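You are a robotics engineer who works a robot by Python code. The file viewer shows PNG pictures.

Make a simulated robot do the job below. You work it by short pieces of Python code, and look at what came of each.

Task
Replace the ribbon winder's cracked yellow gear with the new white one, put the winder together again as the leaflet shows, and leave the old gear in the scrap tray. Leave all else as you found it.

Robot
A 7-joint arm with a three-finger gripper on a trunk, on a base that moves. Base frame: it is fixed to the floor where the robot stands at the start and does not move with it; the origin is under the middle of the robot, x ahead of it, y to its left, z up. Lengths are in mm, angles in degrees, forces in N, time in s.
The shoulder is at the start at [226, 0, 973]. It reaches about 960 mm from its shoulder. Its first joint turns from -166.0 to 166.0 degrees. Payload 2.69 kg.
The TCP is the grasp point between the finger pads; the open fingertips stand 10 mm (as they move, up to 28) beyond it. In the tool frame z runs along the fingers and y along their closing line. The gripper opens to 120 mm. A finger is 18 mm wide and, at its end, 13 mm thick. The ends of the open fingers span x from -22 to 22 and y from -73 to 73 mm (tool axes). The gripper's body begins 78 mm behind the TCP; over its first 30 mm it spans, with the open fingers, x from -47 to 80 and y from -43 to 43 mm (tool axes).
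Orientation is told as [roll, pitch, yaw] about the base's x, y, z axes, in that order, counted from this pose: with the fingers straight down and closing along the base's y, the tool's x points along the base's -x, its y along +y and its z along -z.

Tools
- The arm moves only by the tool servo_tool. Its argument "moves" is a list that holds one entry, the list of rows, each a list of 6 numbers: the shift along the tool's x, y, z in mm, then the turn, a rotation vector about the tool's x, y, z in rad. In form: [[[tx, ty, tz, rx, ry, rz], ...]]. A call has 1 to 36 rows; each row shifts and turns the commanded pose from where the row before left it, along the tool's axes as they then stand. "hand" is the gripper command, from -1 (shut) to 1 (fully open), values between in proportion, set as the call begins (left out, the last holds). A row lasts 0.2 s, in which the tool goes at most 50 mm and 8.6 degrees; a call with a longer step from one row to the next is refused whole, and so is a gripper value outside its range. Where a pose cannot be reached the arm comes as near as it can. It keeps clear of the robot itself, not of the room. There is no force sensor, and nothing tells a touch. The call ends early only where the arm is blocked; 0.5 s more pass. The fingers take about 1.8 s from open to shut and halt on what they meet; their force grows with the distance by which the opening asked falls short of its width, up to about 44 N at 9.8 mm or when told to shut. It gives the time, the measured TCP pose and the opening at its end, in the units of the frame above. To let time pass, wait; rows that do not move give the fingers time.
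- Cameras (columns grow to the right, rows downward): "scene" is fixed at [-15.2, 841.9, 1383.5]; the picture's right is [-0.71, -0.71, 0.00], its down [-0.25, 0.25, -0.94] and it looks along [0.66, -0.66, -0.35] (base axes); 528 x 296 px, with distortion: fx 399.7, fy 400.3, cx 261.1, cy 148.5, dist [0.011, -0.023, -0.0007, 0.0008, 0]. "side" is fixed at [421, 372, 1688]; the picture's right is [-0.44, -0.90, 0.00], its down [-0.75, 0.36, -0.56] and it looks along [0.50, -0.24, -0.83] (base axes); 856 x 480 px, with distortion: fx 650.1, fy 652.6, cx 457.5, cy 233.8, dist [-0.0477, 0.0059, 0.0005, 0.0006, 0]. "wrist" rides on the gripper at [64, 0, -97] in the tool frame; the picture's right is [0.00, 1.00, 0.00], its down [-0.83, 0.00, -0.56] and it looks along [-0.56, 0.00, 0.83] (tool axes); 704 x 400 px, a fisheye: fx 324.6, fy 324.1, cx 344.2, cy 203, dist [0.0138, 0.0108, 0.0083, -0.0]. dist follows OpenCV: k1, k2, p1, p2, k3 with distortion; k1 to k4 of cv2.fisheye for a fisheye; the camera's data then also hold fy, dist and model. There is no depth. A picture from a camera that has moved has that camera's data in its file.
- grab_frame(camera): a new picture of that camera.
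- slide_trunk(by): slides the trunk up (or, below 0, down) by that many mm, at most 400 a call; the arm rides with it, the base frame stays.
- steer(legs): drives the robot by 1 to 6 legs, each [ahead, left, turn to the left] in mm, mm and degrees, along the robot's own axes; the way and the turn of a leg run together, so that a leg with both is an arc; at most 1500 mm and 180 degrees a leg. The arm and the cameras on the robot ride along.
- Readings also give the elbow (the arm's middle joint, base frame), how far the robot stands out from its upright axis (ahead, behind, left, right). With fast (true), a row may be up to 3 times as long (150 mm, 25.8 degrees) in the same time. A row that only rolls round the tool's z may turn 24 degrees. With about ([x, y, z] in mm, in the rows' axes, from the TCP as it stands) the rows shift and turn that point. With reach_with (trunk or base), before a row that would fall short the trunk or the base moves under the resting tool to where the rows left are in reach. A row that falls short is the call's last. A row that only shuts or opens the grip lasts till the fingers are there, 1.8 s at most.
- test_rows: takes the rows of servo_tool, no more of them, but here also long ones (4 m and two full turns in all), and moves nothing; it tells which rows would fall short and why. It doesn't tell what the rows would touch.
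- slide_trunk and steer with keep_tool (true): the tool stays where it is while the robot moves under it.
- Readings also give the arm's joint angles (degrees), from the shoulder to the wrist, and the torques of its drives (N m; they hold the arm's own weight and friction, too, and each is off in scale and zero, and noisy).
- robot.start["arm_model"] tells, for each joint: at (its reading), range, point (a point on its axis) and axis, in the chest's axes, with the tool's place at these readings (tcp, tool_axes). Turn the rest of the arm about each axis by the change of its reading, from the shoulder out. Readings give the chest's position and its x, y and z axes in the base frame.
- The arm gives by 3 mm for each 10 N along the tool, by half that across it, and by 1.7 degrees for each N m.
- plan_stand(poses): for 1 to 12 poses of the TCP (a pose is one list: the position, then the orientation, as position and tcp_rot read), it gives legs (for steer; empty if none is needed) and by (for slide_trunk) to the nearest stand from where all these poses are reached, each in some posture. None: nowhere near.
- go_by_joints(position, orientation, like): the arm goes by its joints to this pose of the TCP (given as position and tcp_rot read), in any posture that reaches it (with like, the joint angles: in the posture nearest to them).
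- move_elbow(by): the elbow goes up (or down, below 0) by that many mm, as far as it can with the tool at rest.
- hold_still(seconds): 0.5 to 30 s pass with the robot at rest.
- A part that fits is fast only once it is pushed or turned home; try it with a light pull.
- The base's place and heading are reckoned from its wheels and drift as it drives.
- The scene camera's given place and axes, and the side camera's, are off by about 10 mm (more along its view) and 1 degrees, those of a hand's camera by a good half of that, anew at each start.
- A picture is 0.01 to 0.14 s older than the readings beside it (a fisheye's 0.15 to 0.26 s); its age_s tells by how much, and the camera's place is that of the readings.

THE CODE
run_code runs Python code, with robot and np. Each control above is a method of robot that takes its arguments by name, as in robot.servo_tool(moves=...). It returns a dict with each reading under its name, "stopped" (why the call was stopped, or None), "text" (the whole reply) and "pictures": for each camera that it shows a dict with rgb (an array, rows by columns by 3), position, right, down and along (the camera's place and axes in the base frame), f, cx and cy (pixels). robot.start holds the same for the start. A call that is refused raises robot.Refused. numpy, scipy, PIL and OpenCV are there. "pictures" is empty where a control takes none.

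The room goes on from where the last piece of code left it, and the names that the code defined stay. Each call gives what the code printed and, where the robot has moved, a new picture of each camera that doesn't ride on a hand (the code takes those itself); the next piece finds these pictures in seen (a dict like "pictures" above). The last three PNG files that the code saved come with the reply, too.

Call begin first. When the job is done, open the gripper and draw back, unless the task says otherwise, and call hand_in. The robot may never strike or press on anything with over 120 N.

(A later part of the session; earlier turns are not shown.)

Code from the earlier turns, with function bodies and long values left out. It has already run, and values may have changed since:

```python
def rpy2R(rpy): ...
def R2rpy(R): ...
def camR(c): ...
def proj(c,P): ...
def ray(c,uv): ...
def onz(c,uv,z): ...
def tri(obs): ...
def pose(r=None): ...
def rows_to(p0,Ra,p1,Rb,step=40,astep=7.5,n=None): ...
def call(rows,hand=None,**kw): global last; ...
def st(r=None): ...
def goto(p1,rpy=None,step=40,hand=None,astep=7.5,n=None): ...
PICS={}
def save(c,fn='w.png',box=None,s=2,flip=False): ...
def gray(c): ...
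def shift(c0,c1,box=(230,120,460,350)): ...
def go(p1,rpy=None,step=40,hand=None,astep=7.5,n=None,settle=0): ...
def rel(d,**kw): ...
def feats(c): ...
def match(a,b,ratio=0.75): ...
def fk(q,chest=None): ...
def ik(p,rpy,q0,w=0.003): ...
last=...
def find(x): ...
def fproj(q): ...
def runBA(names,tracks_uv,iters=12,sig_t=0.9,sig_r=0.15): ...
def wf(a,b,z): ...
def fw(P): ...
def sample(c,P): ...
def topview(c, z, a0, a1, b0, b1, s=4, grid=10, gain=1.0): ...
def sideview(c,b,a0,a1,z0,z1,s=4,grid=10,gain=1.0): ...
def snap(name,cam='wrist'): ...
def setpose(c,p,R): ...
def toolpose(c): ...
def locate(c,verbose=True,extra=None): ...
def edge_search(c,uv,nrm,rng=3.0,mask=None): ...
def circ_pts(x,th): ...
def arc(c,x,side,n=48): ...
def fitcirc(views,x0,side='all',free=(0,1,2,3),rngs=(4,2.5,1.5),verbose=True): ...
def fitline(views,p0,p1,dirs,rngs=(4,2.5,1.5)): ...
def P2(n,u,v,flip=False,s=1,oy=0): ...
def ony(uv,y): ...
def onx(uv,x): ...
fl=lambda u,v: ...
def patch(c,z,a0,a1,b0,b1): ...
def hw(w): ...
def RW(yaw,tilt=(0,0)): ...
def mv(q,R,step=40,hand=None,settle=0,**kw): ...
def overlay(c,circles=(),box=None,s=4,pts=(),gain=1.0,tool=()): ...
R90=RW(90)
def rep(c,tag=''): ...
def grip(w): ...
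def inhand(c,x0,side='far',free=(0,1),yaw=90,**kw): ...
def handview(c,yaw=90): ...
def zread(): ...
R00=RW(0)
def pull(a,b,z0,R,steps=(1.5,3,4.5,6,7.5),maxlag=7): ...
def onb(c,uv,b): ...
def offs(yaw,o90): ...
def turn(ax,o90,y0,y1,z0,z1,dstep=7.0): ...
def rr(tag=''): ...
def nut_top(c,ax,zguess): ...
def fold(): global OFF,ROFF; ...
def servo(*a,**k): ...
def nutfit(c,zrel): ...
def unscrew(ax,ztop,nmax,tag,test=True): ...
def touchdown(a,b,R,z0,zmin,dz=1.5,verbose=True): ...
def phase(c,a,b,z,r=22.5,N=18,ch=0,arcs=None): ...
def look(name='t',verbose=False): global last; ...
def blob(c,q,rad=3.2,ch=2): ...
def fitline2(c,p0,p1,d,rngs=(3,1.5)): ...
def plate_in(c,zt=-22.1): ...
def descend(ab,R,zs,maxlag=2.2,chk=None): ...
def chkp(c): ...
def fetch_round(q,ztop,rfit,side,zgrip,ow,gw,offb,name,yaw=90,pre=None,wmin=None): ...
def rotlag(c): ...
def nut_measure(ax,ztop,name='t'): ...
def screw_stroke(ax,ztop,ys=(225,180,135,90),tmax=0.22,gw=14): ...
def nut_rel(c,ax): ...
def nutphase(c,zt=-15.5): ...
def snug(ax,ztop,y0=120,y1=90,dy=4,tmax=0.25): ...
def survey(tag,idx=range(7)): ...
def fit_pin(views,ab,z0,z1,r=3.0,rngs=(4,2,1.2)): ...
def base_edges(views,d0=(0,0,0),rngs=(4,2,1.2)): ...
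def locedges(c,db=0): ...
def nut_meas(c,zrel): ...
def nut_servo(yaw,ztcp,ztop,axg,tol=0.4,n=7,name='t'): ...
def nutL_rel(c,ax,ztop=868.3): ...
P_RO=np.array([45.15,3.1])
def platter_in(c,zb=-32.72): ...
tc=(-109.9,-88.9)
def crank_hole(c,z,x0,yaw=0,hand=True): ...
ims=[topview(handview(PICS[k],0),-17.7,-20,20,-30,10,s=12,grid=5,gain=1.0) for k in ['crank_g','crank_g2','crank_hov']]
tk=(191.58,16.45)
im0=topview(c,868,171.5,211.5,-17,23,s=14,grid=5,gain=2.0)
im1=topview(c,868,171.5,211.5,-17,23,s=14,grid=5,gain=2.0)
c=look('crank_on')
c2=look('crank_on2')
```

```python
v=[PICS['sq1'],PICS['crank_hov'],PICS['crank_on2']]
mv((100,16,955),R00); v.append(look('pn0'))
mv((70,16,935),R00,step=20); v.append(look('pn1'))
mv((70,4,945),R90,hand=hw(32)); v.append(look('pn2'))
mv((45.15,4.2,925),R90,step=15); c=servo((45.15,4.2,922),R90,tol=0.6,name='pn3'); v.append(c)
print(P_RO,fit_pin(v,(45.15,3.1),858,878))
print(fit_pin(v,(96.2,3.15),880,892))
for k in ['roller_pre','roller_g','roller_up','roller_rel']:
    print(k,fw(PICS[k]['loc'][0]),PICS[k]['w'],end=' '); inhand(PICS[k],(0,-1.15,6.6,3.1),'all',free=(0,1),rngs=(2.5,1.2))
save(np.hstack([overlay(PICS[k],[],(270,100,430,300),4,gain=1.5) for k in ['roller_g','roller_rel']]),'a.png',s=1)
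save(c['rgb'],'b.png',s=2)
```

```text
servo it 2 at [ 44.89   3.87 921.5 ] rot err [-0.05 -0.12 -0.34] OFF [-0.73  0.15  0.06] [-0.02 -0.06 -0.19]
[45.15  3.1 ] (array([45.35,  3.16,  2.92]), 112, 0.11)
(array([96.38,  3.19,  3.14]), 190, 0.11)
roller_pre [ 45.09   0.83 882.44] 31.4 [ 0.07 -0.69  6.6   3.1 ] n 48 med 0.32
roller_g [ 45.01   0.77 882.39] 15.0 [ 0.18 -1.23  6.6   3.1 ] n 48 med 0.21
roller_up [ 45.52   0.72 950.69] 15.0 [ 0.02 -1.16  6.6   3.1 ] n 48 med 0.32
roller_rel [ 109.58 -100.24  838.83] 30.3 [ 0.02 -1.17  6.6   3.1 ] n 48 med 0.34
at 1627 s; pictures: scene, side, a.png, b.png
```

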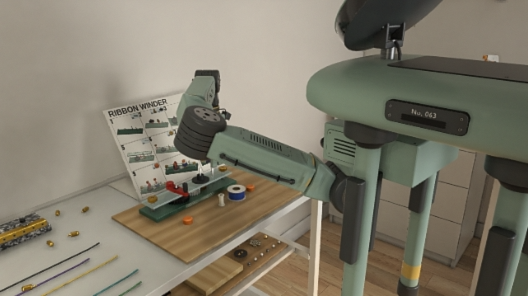

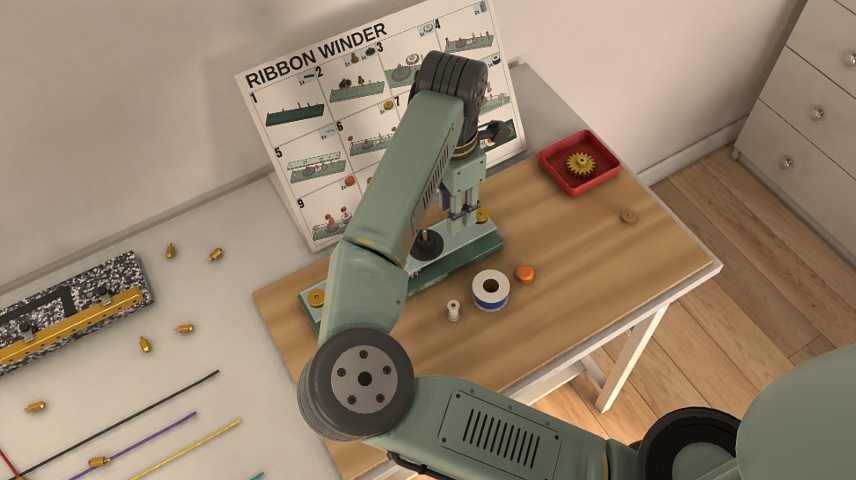

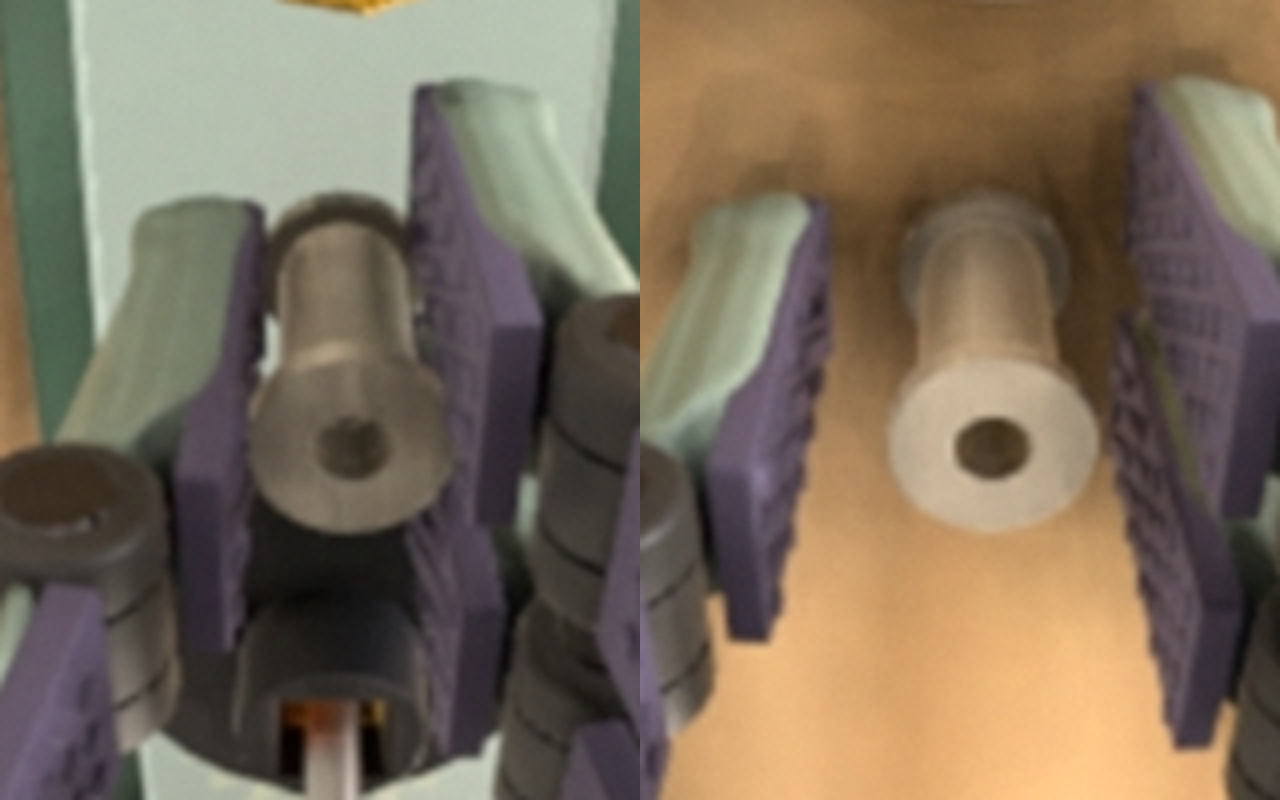

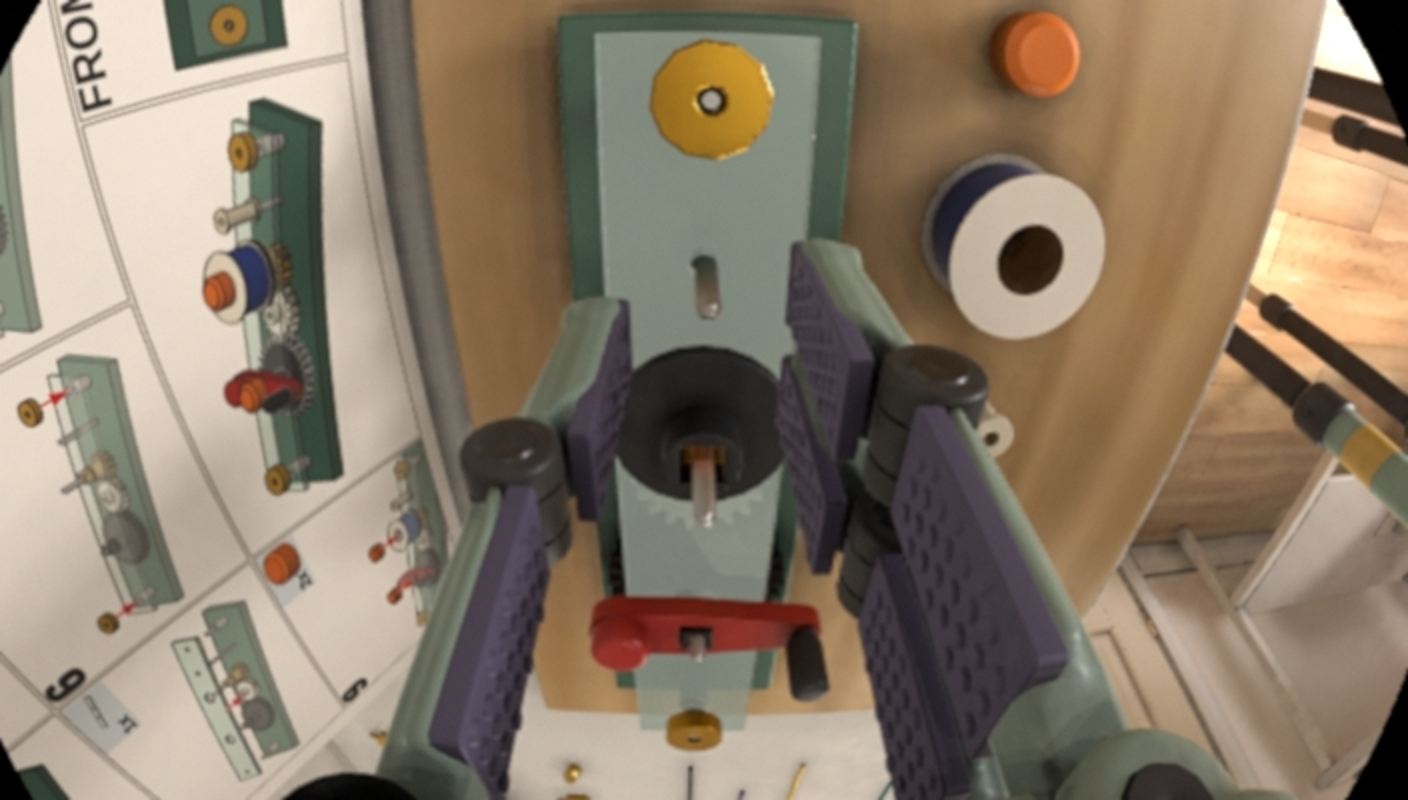

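```python
mv((45.15,4.2,955),R90,step=20)
x,c=fetch_round(np.array([109.6,-101.4]),845.4,3.1,'all',838.8,30.5,11,-1.15,'roller',yaw=90,pre=18.5)
print(x)
save(np.hstack([overlay(PICS[k],[],(270,100,430,300),3,gain=1.5) for k in ['roller_up','roller_g2','roller_up2'] if k in PICS]),'a.png',s=1)
```

```text
[ 109.11 -100.41  845.4     3.1 ] n 48 med 0.26
[ 109.17 -100.33  845.4     3.1 ] n 48 med 0.28
servo it 0 at [108.93 -98.89 838.48] rot err [-0.11  0.14  0.19] OFF [0. 0. 0.] [0. 0. 0.]
 cmd [109.17 -99.18 838.8 ] at [108.8  -99.31 839.01] lag [-0.37 -0.14  0.21] rot [-0.18  0.11  0.13] w 15.3 tq [15.1, -6.42] -0.12
[ 0.69 -1.05  6.39  3.1 ] n 47 med 0.32
dz 2 w 15.3 [ 0.65 -1.08  6.39  3.1 ] n 46 med 0.27
dz 6 w 15.3 [ 0.7  -1.02  6.39  3.1 ] n 48 med 0.32
dz 20 w 15.3 [ 0.68 -1.05  6.39  3.1 ] n 48 med 0.27
w 15.3 [ 0.68 -1.07  6.39  3.1 ] n 48 med 0.29
[ 0.68 -1.07  6.39  3.1 ]
at 1649 s; pictures: scene, side, a.png
```

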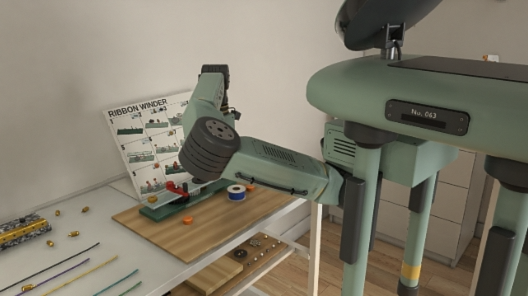

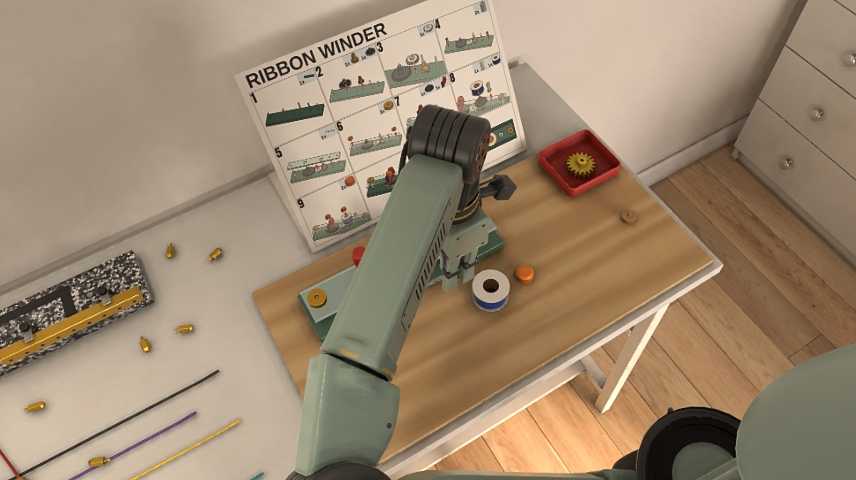

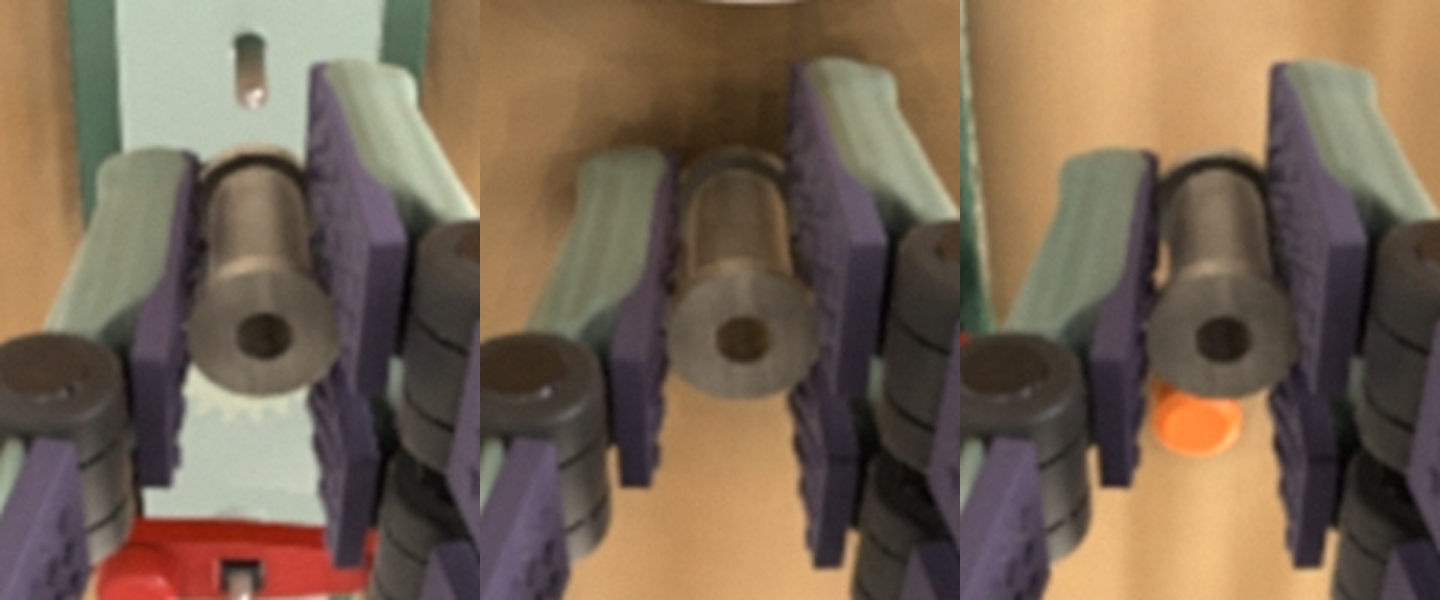

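```python
tr=(45.3-0.6,3.13+1.07)
mv((*tr,955),R90,step=25)
mv((*tr,925),R90,step=10); c=servo((*tr,918),R90,tol=0.3,name='roller_hov'); rep(c)
for k in ['roller_up','roller_hov']:
    print(k); inhand(PICS[k],(0.3,-1.1,6.5,3.1),'all',free=(0,1),rngs=(2.5,1.2)); inhand(PICS[k],(0.3,-1.1,6.5,8),'far',free=(0,1,3),rngs=(2.5,1.2))
    try: inhand(PICS[k],(0.3,-1.1,-28.2,8),'near',free=(0,1),rngs=(2,1.2))
    except Exception as e: print(e)
save(np.hstack([overlay(handview(PICS[k]),[(0.3,-1.1,-28.2,8),(0.3,-1.1,6.5,8)],(300,110,410,250),6,gain=1.5) for k in ['roller_up','roller_hov']]),'a.png',s=1)
```

```text
servo it 2 at [ 44.61   4.26 918.45] rot err [ 0.14 -0.17 -0.17] OFF [-0.33 -0.23  0.03] [ 0.08 -0.09 -0.1 ]
 cmd [ 44.7   4.2 918. ] at [ 44.61   4.26 918.45] lag [-0.09  0.06  0.45] rot [-0.14  0.17  0.17] w 15.3 tq [18.35, -6.77] -0.14
roller_up
[ 0.09 -1.16  6.5   3.1 ] n 48 med 0.32
[ 0.19 -1.17  6.5   8.84] n 23 med 0.2
[  0.94  -0.92 -28.2    8.  ] n 24 med 0.3
roller_hov
[ 0.58 -1.11  6.5   3.1 ] n 48 med 0.27
[ 0.87 -1.12  6.5   8.82] n 21 med 0.15
[  1.08  -0.72 -28.2    8.  ] n 13 med 0.27
at 1655 s; pictures: scene, side, a.png
```

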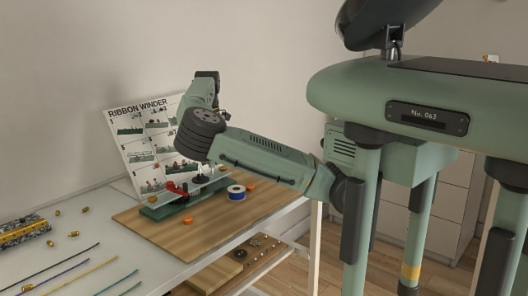

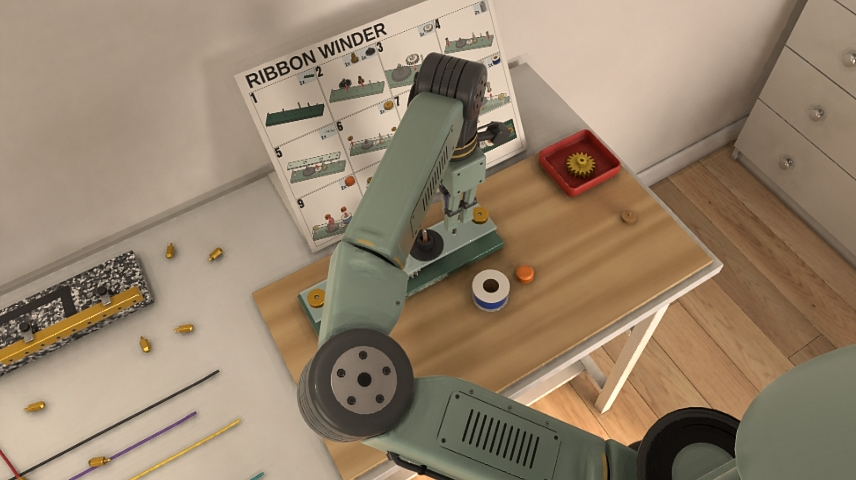

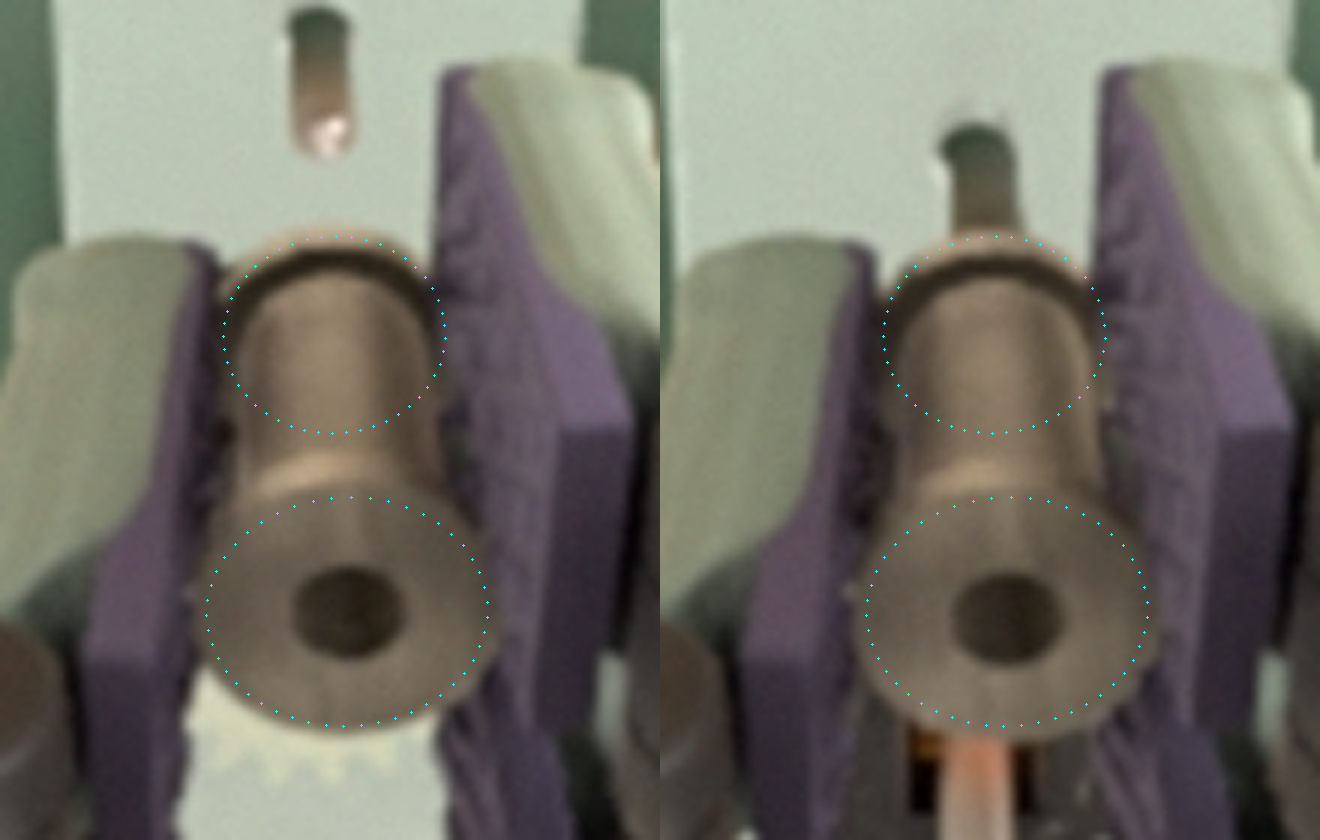

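```python
tr=(44.7,4.05)
c=servo((*tr,914.5),R90,tol=0.25)
def chk_ro(c):
    x=inhand(c,(0.6,-1.1,6.5,3.1),'all',free=(0,1),rngs=(2.5,1.2))
    return abs(x[0]-0.6)<1.2 and abs(x[1]+1.1)<1
ok,c=descend(tr,R90,[912.5,911,909.5,908,906,903,900,896,892,888,885,883.5],maxlag=1.6,chk=chk_ro)
save(np.hstack([overlay(handview(k),[],(280,100,430,290),4,gain=1.5) for k in [PICS['roller_g'],c]]),'a.png',s=1)
```

```text
servo it 0 at [ 44.64   4.24 914.41] rot err [ 0.16 -0.15 -0.16] OFF [0. 0. 0.] [0. 0. 0.]
 cmd [ 44.7    4.05 912.5 ] at [ 44.52   4.27 912.7 ] lag [-0.18  0.22  0.2 ] rot [-0.1   0.13  0.18] w 15.3 tq [18.36, -6.93] -0.12
[ 0.6  -1.11  6.5   3.1 ] n 48 med 0.3
 cmd [ 44.7    4.05 911.  ] at [ 44.59   4.25 910.93] lag [-0.11  0.2  -0.07] rot [-0.16  0.19  0.15] w 15.3 tq [18.39, -6.94] -0.11
[ 0.61 -1.1   6.5   3.1 ] n 48 med 0.3
 cmd [ 44.7    4.05 909.5 ] at [ 44.54   4.26 909.74] lag [-0.16  0.21  0.24] rot [-0.13  0.14  0.17] w 15.3 tq [18.15, -7.22] -0.12
[ 0.61 -1.09  6.5   3.1 ] n 48 med 0.28
 cmd [ 44.7    4.05 908.  ] at [ 44.55   4.3  908.26] lag [-0.15  0.25  0.26] rot [-0.13  0.15  0.17] w 15.3 tq [18.03, -6.93] -0.1
[ 0.59 -1.13  6.5   3.1 ] n 48 med 0.27
 cmd [ 44.7    4.05 906.  ] at [ 44.55   4.36 906.18] lag [-0.15  0.31  0.18] rot [-0.13  0.17  0.19] w 15.3 tq [18.24, -6.88] -0.13
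[ 0.59 -1.15  6.5   3.1 ] n 48 med 0.32
 cmd [ 44.7    4.05 903.  ] at [ 44.57   4.31 903.2 ] lag [-0.13  0.26  0.2 ] rot [-0.14  0.19  0.17] w 15.3 tq [18.32, -6.87] -0.11
[ 0.57 -1.22  6.5   3.1 ] n 48 med 0.26
 cmd [ 44.7    4.05 900.  ] at [ 44.59   4.31 900.12] lag [-0.11  0.26  0.12] rot [-0.14  0.19  0.17] w 15.3 tq [18.49, -7.26] -0.14
[ 0.58 -1.18  6.5   3.1 ] n 48 med 0.28
 cmd [ 44.7    4.05 896.  ] at [ 44.5    4.21 896.11] lag [-0.2   0.16  0.11] rot [-0.15  0.17  0.16] w 15.3 tq [18.17, -6.8] -0.13
[ 0.68 -1.27  6.5   3.1 ] n 46 med 0.22
 cmd [ 44.7    4.05 892.  ] at [ 44.45   4.26 892.4 ] lag [-0.25  0.21  0.4 ] rot [-0.14  0.16  0.17] w 15.3 tq [18.51, -7.3] -0.11
[ 0.67 -1.21  6.5   3.1 ] n 44 med 0.25
 cmd [ 44.7    4.05 888.  ] at [ 44.38   4.35 888.6 ] lag [-0.32  0.3   0.6 ] rot [-0.14  0.19  0.17] w 15.3 tq [18.1, -7.35] -0.13
[ 0.68 -1.25  6.5   3.1 ] n 42 med 0.25
 cmd [ 44.7    4.05 885.  ] at [ 44.3    4.47 885.29] lag [-0.4   0.42  0.29] rot [-0.09  0.15  0.22] w 15.3 tq [18.23, -7.41] -0.1
[ 0.6  -1.21  6.5   3.1 ] n 43 med 0.28
 cmd [ 44.7    4.05 883.5 ] at [ 44.41   4.45 883.92] lag [-0.29  0.4   0.42] rot [-0.12  0.18  0.19] w 15.3 tq [17.98, -7.2] -0.14
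[ 0.65 -1.19  6.5   3.1 ] n 43 med 0.26
at 1669 s; pictures: scene, side, a.png
```

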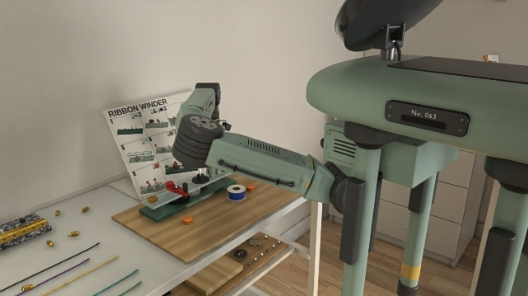

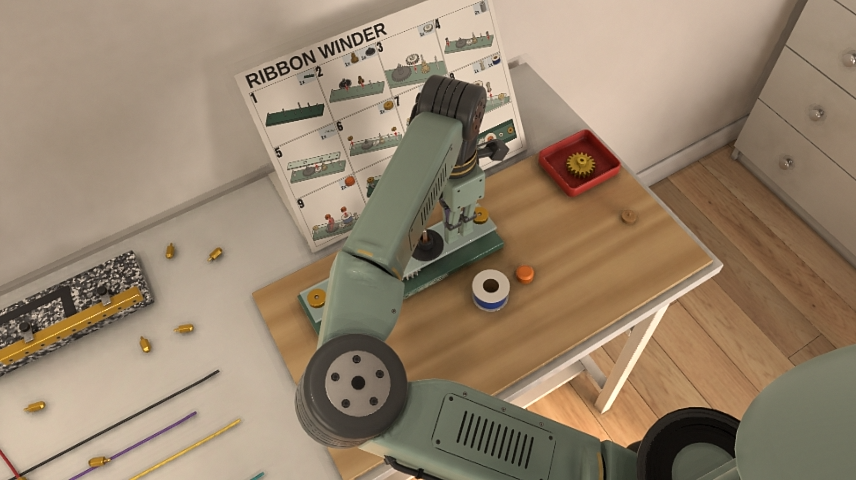

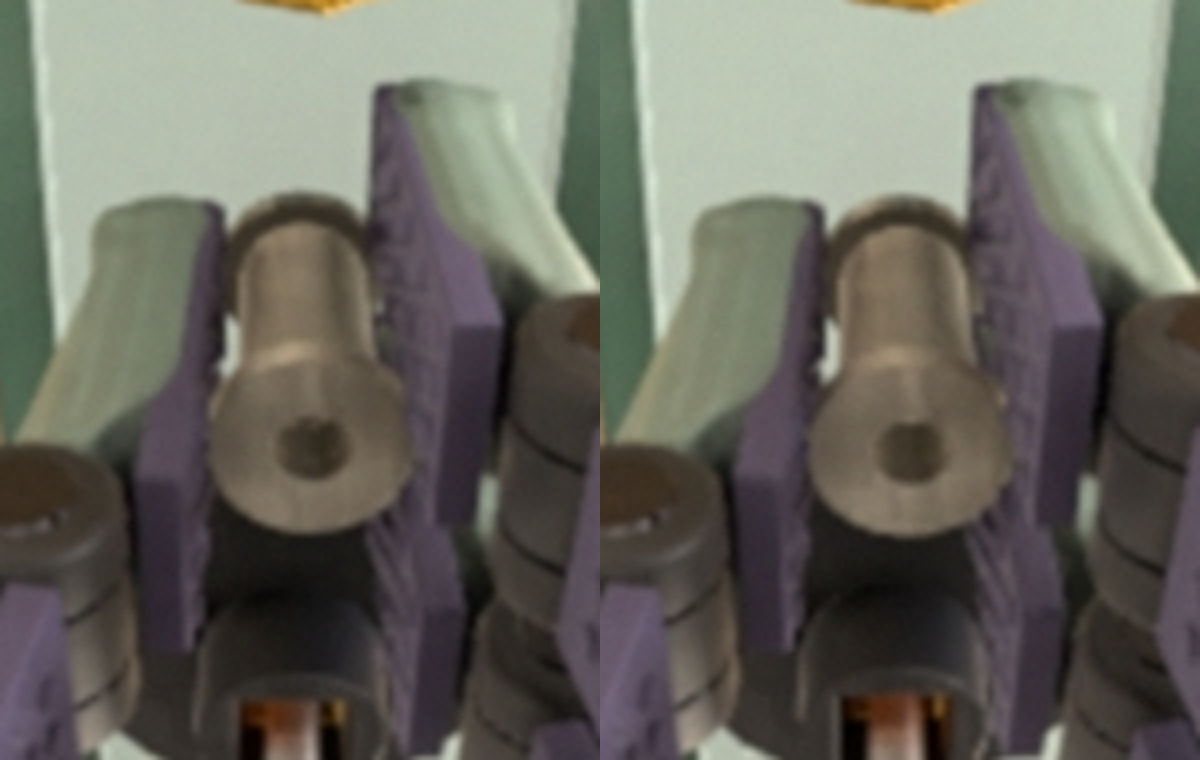

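```python
ok,c=descend(tr,R90,[882.2,881.4],maxlag=1.0)
mv((*tr,882.4),R90,step=2); grip(18.5); grip(31)
c=look('roller_on'); rep(c)
fitcirc([c],(45.2,3.1,889,3.1),'all',free=(0,1),rngs=(2.5,1.2)); fitcirc([PICS['roller_pre']],(45.2,0,889,3.1),'all',free=(0,1),rngs=(2.5,1.2))
mv((*tr,895),R90,step=5); mv((*tr,925),R90,step=10); c2=look('roller_on2'); mv((*tr,955),R90,step=20)
save(np.vstack([np.hstack([c['rgb'],PICS['roller_pre']['rgb']]),np.hstack([c2['rgb'],PICS['spool_g']['rgb']])]),'a.png',s=1)
for k in ['spool_pre','spool_g','spool_rel']:
    print(k,fw(PICS[k]['loc'][0]),PICS[k]['w'],end=' '); inhand(PICS[k],(0,-0.7,-7,11.9),'all',free=(0,1,2),rngs=(2.5,1.2))
```

```text
cmd [ 44.7    4.05 882.2 ] at [ 44.45   4.41 882.56] lag [-0.25  0.36  0.36] rot [-0.09  0.16  0.19] w 15.3 tq [18.06, -6.92] -0.13
 cmd [ 44.7    4.05 881.4 ] at [ 44.41   4.44 882.55] lag [-0.29  0.39  1.15] rot [-0.1   0.1   0.21] w 15.3 tq [17.49, -6.29] -0.1
resistance
 cmd [ 44.7    4.05 882.4 ] at [ 44.5    4.38 882.48] lag [-0.2   0.33  0.08] rot [-0.1   0.13  0.18] w 31.2 tq [18.19, -6.87] -0.1
[ 45.05   3.19 889.     3.1 ] n 48 med 0.2
[ 45.2    0.11 889.     3.1 ] n 48 med 0.34
spool_pre [ 96.31   0.56 897.7 ] 70.0 [-0.6  -0.51 -6.88 11.9 ] n 48 med 0.1
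spool_g [ 96.66   0.33 897.33] 54.6 [-0.92 -0.85 -6.36 11.9 ] n 48 med 0.12
spool_rel [ 44.51 -99.68 846.18] 69.4 [-0.78 -0.7  -5.69 11.9 ] n 48 med 0.08
at 1678 s; pictures: scene, side, a.png
```

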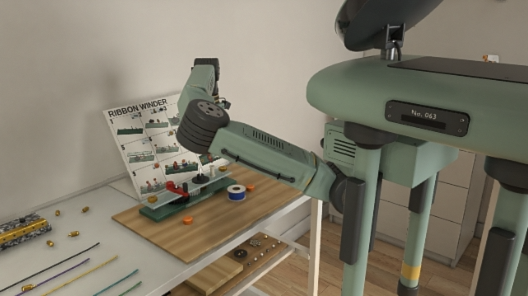

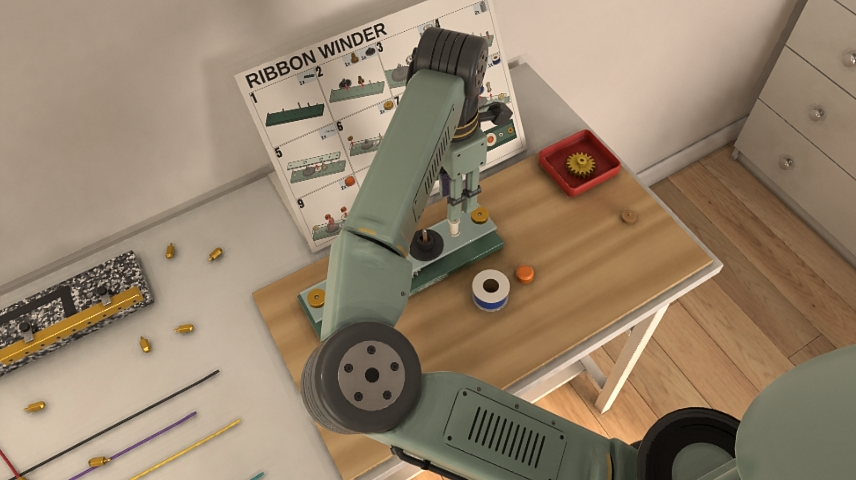

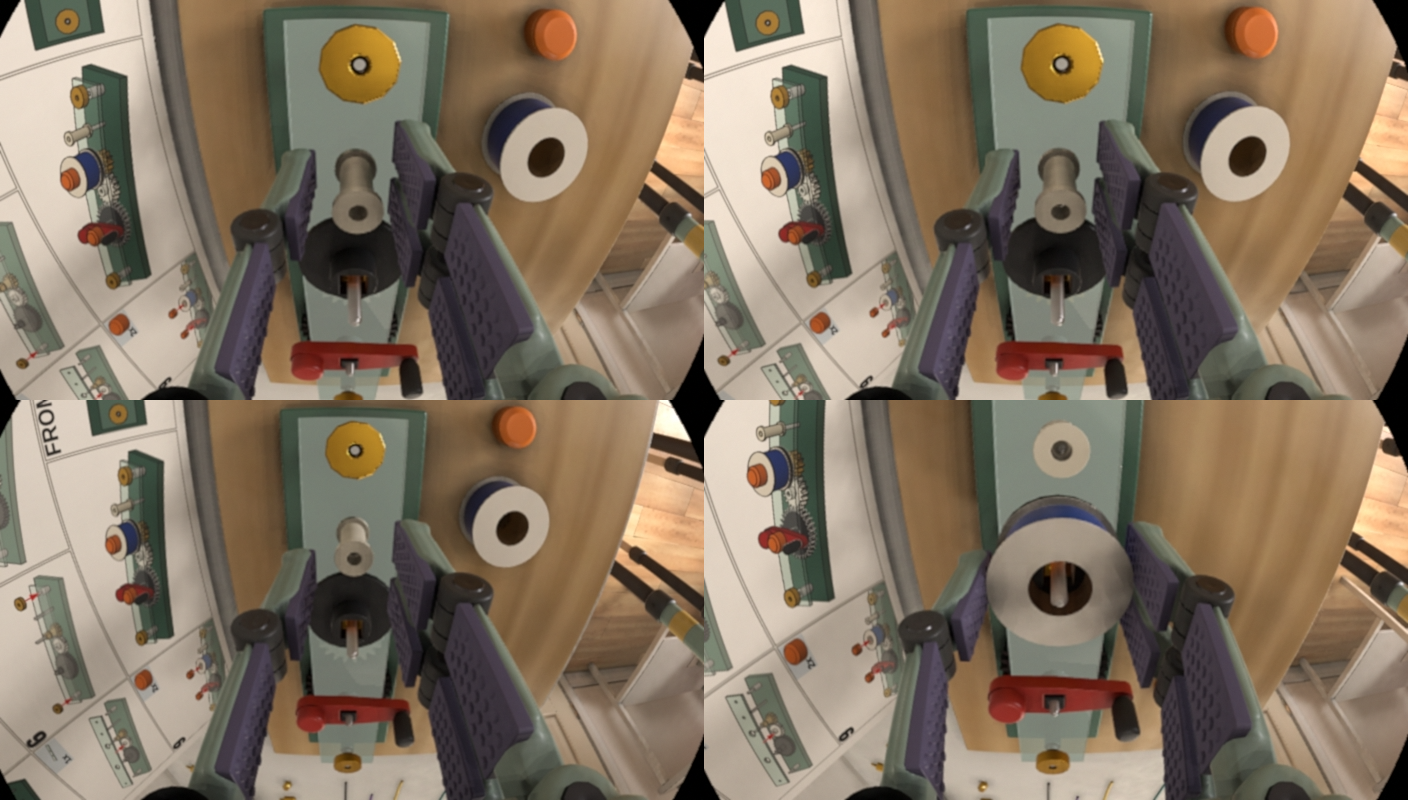

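```python
x,c=fetch_round(np.array([44.3,-100.3]),840.6,11.9,'all',847.2,70,49,-0.7,'spool',yaw=90,pre=57)
print(x)
for k in ['spool_g','spool_rel','spool_g2','spool_up2']:
    print(k); inhand(PICS[k],(-0.3,-0.7,-6.6,11.9),'all',free=(0,1,2),rngs=(2.5,1.2)); inhand(PICS[k],(-0.3,-0.7,-6.6,28),'all',free=(0,1,2),rngs=(2.5,1.2)); inhand(PICS[k],(-0.3,-0.7,-36.6,28),'near',free=(0,1),rngs=(2.5,1.2))
save(np.hstack([overlay(handview(PICS[k]),[],(260,70,450,270),2.5,gain=1.3) for k in ['spool_g','spool_g2','spool_up2'] if k in PICS]),'a.png',s=1)
```

```text
[ 43.02 -99.63 840.6   11.9 ] n 48 med 0.07
[ 43.36 -99.54 840.6   11.9 ] n 48 med 0.1
servo it 1 at [ 43.49 -98.95 846.64] rot err [ 0.08 -0.07 -0.1 ] OFF [ 0.03 -0.01  0.25] [ 0.03 -0.01 -0.04]
 cmd [ 43.36 -98.84 847.2 ] at [ 43.74 -98.7  846.52] lag [ 0.38  0.14 -0.68] rot [-0.1   0.02  0.1 ] w 54.7 tq [14.53, -6.28] -0.14
[-0.27 -0.71 -5.92 11.9 ] n 48 med 0.07
dz 2 w 54.7 [-0.27 -0.72 -5.92 11.9 ] n 48 med 0.09
dz 6 w 54.7 [-0.29 -0.72 -5.92 11.9 ] n 48 med 0.07
dz 20 w 54.7 [-0.32 -0.72 -5.92 11.9 ] n 48 med 0.08
w 54.7 [-0.37 -0.71 -5.92 11.9 ] n 48 med 0.1
[-0.37 -0.71 -5.92 11.9 ]
spool_g
[-0.92 -0.85 -6.36 11.9 ] n 48 med 0.12
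[-0.9  -0.86 -6.69 28.  ] n 48 med 0.24
[ -1.25  -0.39 -36.6   28.  ] n 20 med 0.15
spool_rel
[-0.78 -0.7  -5.69 11.9 ] n 48 med 0.08
[-0.77 -0.69 -5.98 28.  ] n 48 med 0.17
[ -0.09  -1.08 -36.6   28.  ] n 22 med 0.29
spool_g2
[-0.21 -0.72 -6.02 11.9 ] n 48 med 0.06
[-0.18 -0.82 -6.34 28.  ] n 48 med 0.21
[  0.6   -1.19 -36.6   28.  ] n 24 med 0.37
spool_up2
[-0.53 -0.7  -5.68 11.9 ] n 48 med 0.11
[-0.31 -0.74 -6.29 28.  ] n 47 med 0.31
[  0.97  -0.6  -36.6   28.  ] n 22 med 0.24
at 1695 s; pictures: scene, side, a.png
```

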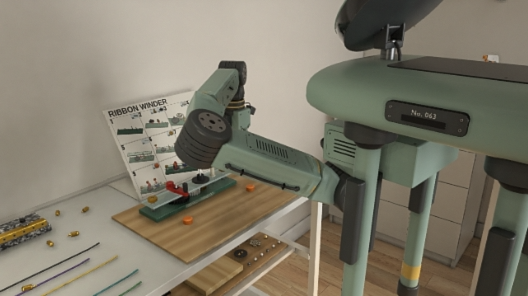

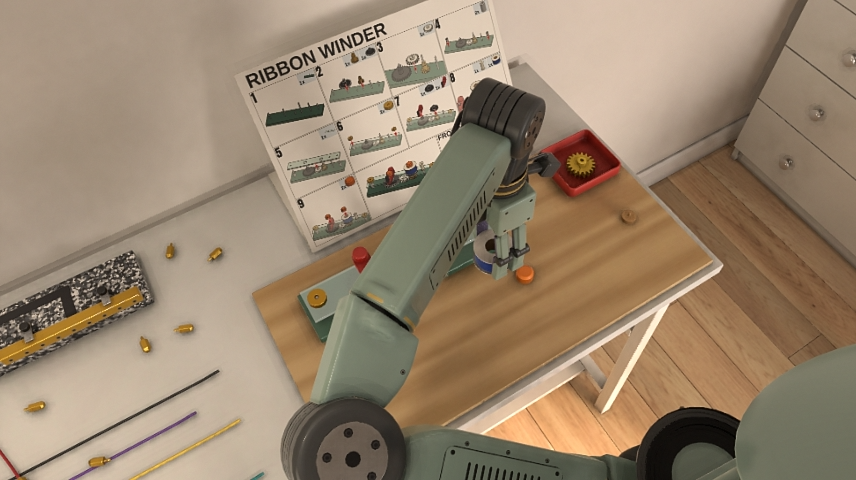

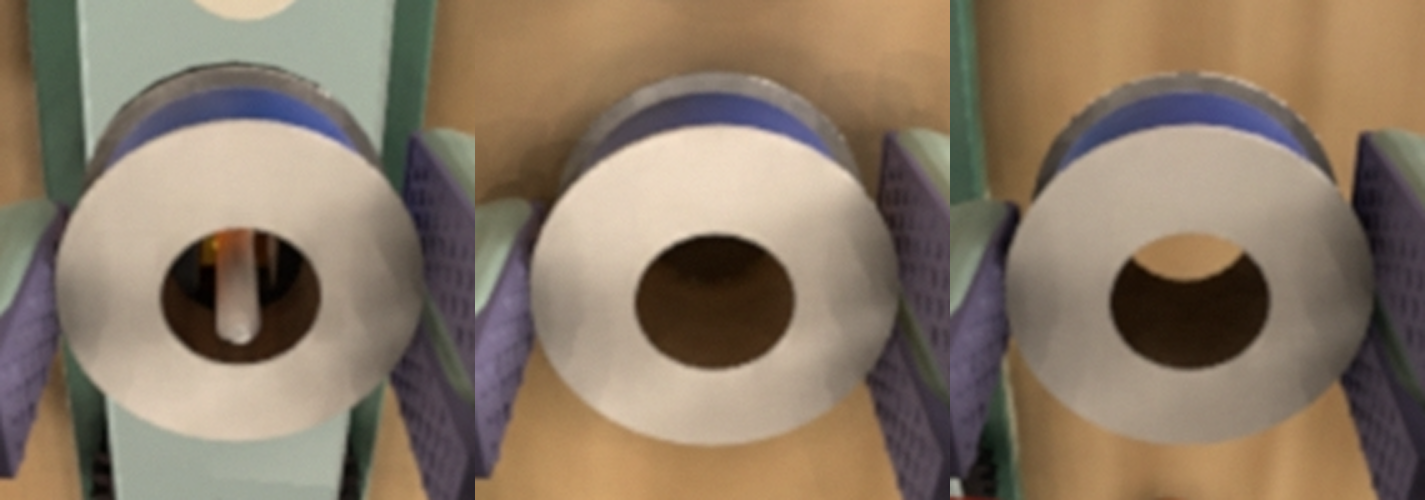

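```python
inhand(PICS['spool_up2'],(-0.3,-0.7,-35.9,11.9),'far',free=(0,1),rngs=(2.5,1.2))
vs=[PICS[k] for k in ['pl_up','pn0','pn1','pn2','pn3','roller_on2','sq1','crank_on2']]
print('disc'); fitcirc(vs,(96.2,3.15,860.4,28),'far',free=(0,1,2,3),rngs=(3,2,1.2))
ts=(96.25+0.3,3.17+0.72)
mv((*ts,955),R90,step=25)
c=servo((*ts,940),R90,tol=0.5,name='spool_hov'); rep(c)
inhand(c,(-0.3,-0.7,-5.9,11.9),'all',free=(0,1),rngs=(2.5,1.2))
inhand(c,(-0.3,-0.7,-35.9,11.9),'far',free=(0,1),rngs=(2.5,1.2))
save(np.hstack([overlay(PICS['pl_up'],[(96.2,3.15,860.4,28),(96.2,3.15,876,11.5)],(290,60,420,190),5,gain=2.5),overlay(c,[],(290,110,420,240),5,gain=1.5)]),'a.png',s=1)
```

```text
[  0.87  -0.75 -35.9   11.9 ] n 17 med 0.13
disc
[ 96.23   3.59 860.43  27.7 ] n 163 med 0.18
servo it 1 at [ 96.38   3.56 940.39] rot err [-0.02 -0.07 -0.04] OFF [ 0.25  1.12 -0.66] [-0.01 -0.01 -0.01]
 cmd [ 96.55   3.89 940.  ] at [ 96.38   3.56 940.39] lag [-0.17 -0.33  0.39] rot [0.02 0.07 0.04] w 54.7 tq [18.35, -6.99] -0.14
[-0.38 -0.72 -5.9  11.9 ] n 48 med 0.11
[  0.84  -0.74 -35.9   11.9 ] n 16 med 0.19
at 1700 s; pictures: scene, side, a.png
```

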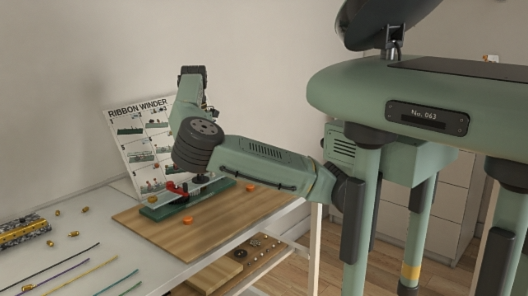

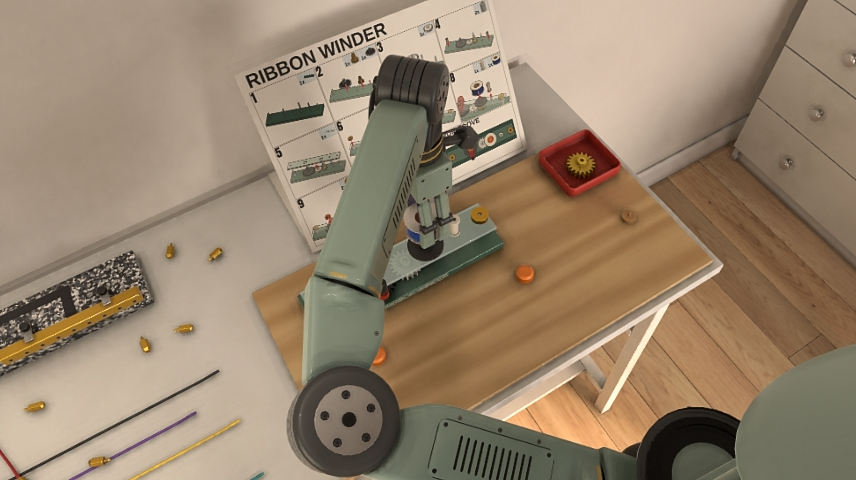

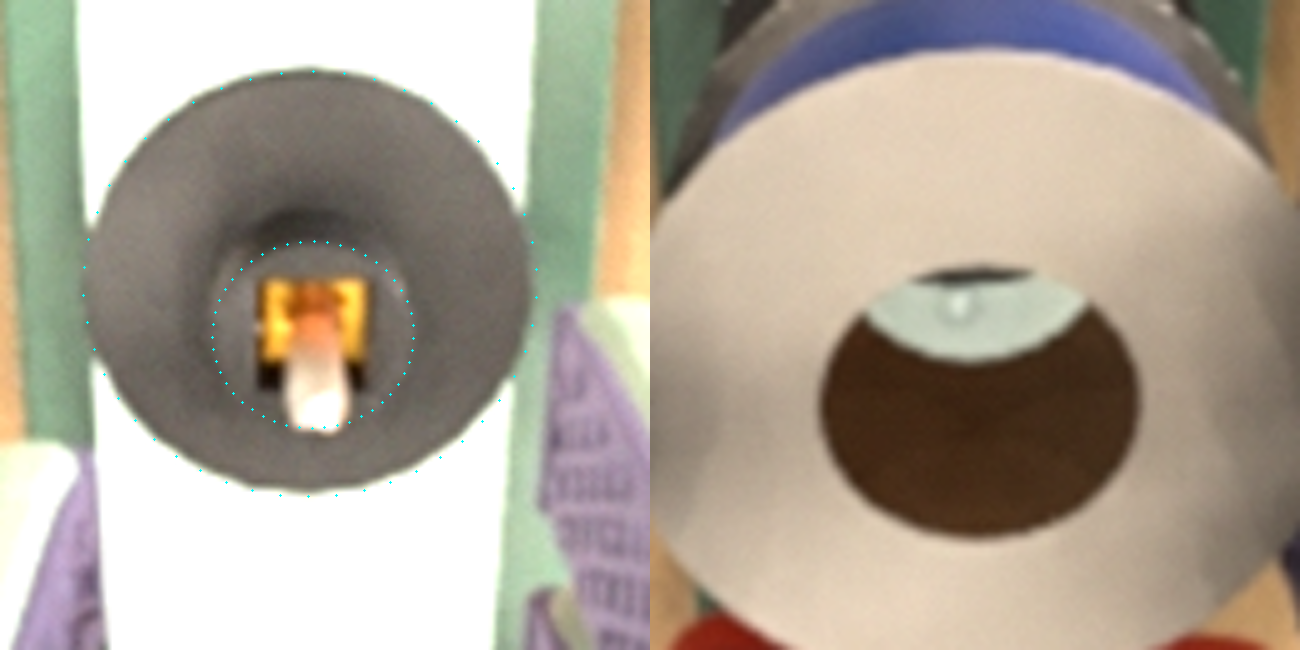

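```python
ts=(95.75,4.15)
mv((*ts,918),R90,step=5); c=servo((*ts,915),R90,tol=0.3,name='spool_h2')
def chk_sp(c):
    x=inhand(c,(-0.35,-0.7,-5.9,11.9),'all',free=(0,1,2),rngs=(2.5,1.2))
    return abs(x[0]+0.35)<1.5 and abs(x[2]+5.9)<1.2
ok,c=descend(ts,R90,[913,911.5,910,908.5,907,905,902,899,897,895.6],maxlag=1.5,chk=chk_sp)
save(np.hstack([overlay(handview(k),[],(260,70,450,270),3.5,gain=1.3) for k in [PICS['spool_g'],c]]),'a.png',s=1)
```

```text
servo it 0 at [ 96.04   4.13 914.9 ] rot err [-0.06 -0.05 -0.07] OFF [0. 0. 0.] [0. 0. 0.]
 cmd [ 95.75   4.15 913.  ] at [ 96.01   4.08 912.98] lag [ 0.26 -0.07 -0.02] rot [0.05 0.08 0.06] w 54.7 tq [18.89, -7.14] -0.12
[-0.3  -0.73 -5.93 11.9 ] n 48 med 0.08
 cmd [ 95.75   4.15 911.5 ] at [ 95.94   4.14 911.38] lag [ 0.19 -0.01 -0.12] rot [0.06 0.1  0.08] w 54.7 tq [18.68, -6.75] -0.09
[-0.28 -0.73 -5.98 11.9 ] n 48 med 0.08
 cmd [ 95.75   4.15 910.  ] at [ 95.93   4.26 909.64] lag [ 0.18  0.11 -0.36] rot [0.07 0.08 0.09] w 54.7 tq [18.75, -7.48] -0.08
[-0.27 -0.72 -5.99 11.9 ] n 48 med 0.08
 cmd [ 95.75   4.15 908.5 ] at [ 95.98   4.18 908.62] lag [0.23 0.03 0.12] rot [0.06 0.09 0.07] w 54.7 tq [18.96, -6.98] -0.1
[-0.26 -0.73 -6.01 11.9 ] n 48 med 0.08
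 cmd [ 95.75   4.15 907.  ] at [ 95.91   4.19 907.  ] lag [0.16 0.04 0.  ] rot [0.05 0.07 0.06] w 54.7 tq [18.75, -7.16] -0.16
[-0.21 -0.73 -6.07 11.9 ] n 48 med 0.07
 cmd [ 95.75   4.15 905.  ] at [ 95.86   4.24 905.32] lag [0.11 0.09 0.32] rot [0.06 0.07 0.08] w 54.7 tq [18.65, -7.06] -0.11
[-0.25 -0.73 -6.01 11.9 ] n 48 med 0.09
 cmd [ 95.75   4.15 902.  ] at [ 95.92   4.23 902.27] lag [0.17 0.08 0.27] rot [0.08 0.08 0.06] w 54.7 tq [18.49, -7.42] -0.1
[-0.21 -0.73 -6.09 11.9 ] n 48 med 0.07
 cmd [ 95.75   4.15 899.  ] at [ 95.86   4.3  899.18] lag [0.11 0.15 0.18] rot [0.05 0.09 0.09] w 54.7 tq [18.25, -7.44] -0.13
[-0.22 -0.73 -6.07 11.9 ] n 48 med 0.06
 cmd [ 95.75   4.15 897.  ] at [ 96.7    3.61 897.09] lag [ 0.95 -0.54  0.09] rot [0.05 0.08 0.06] w 54.7 tq [19.12, -7.24] -0.08
[-0.2  -0.73 -6.1  11.9 ] n 48 med 0.07
 cmd [ 95.75   4.15 895.6 ] at [ 96.68   3.59 897.1 ] lag [ 0.93 -0.56  1.5 ] rot [0.   0.05 0.06] w 54.7 tq [17.8, -6.23] -0.12
[-0.25 -0.73 -6.03 11.9 ] n 48 med 0.07
at 1712 s; pictures: scene, side, a.png
```

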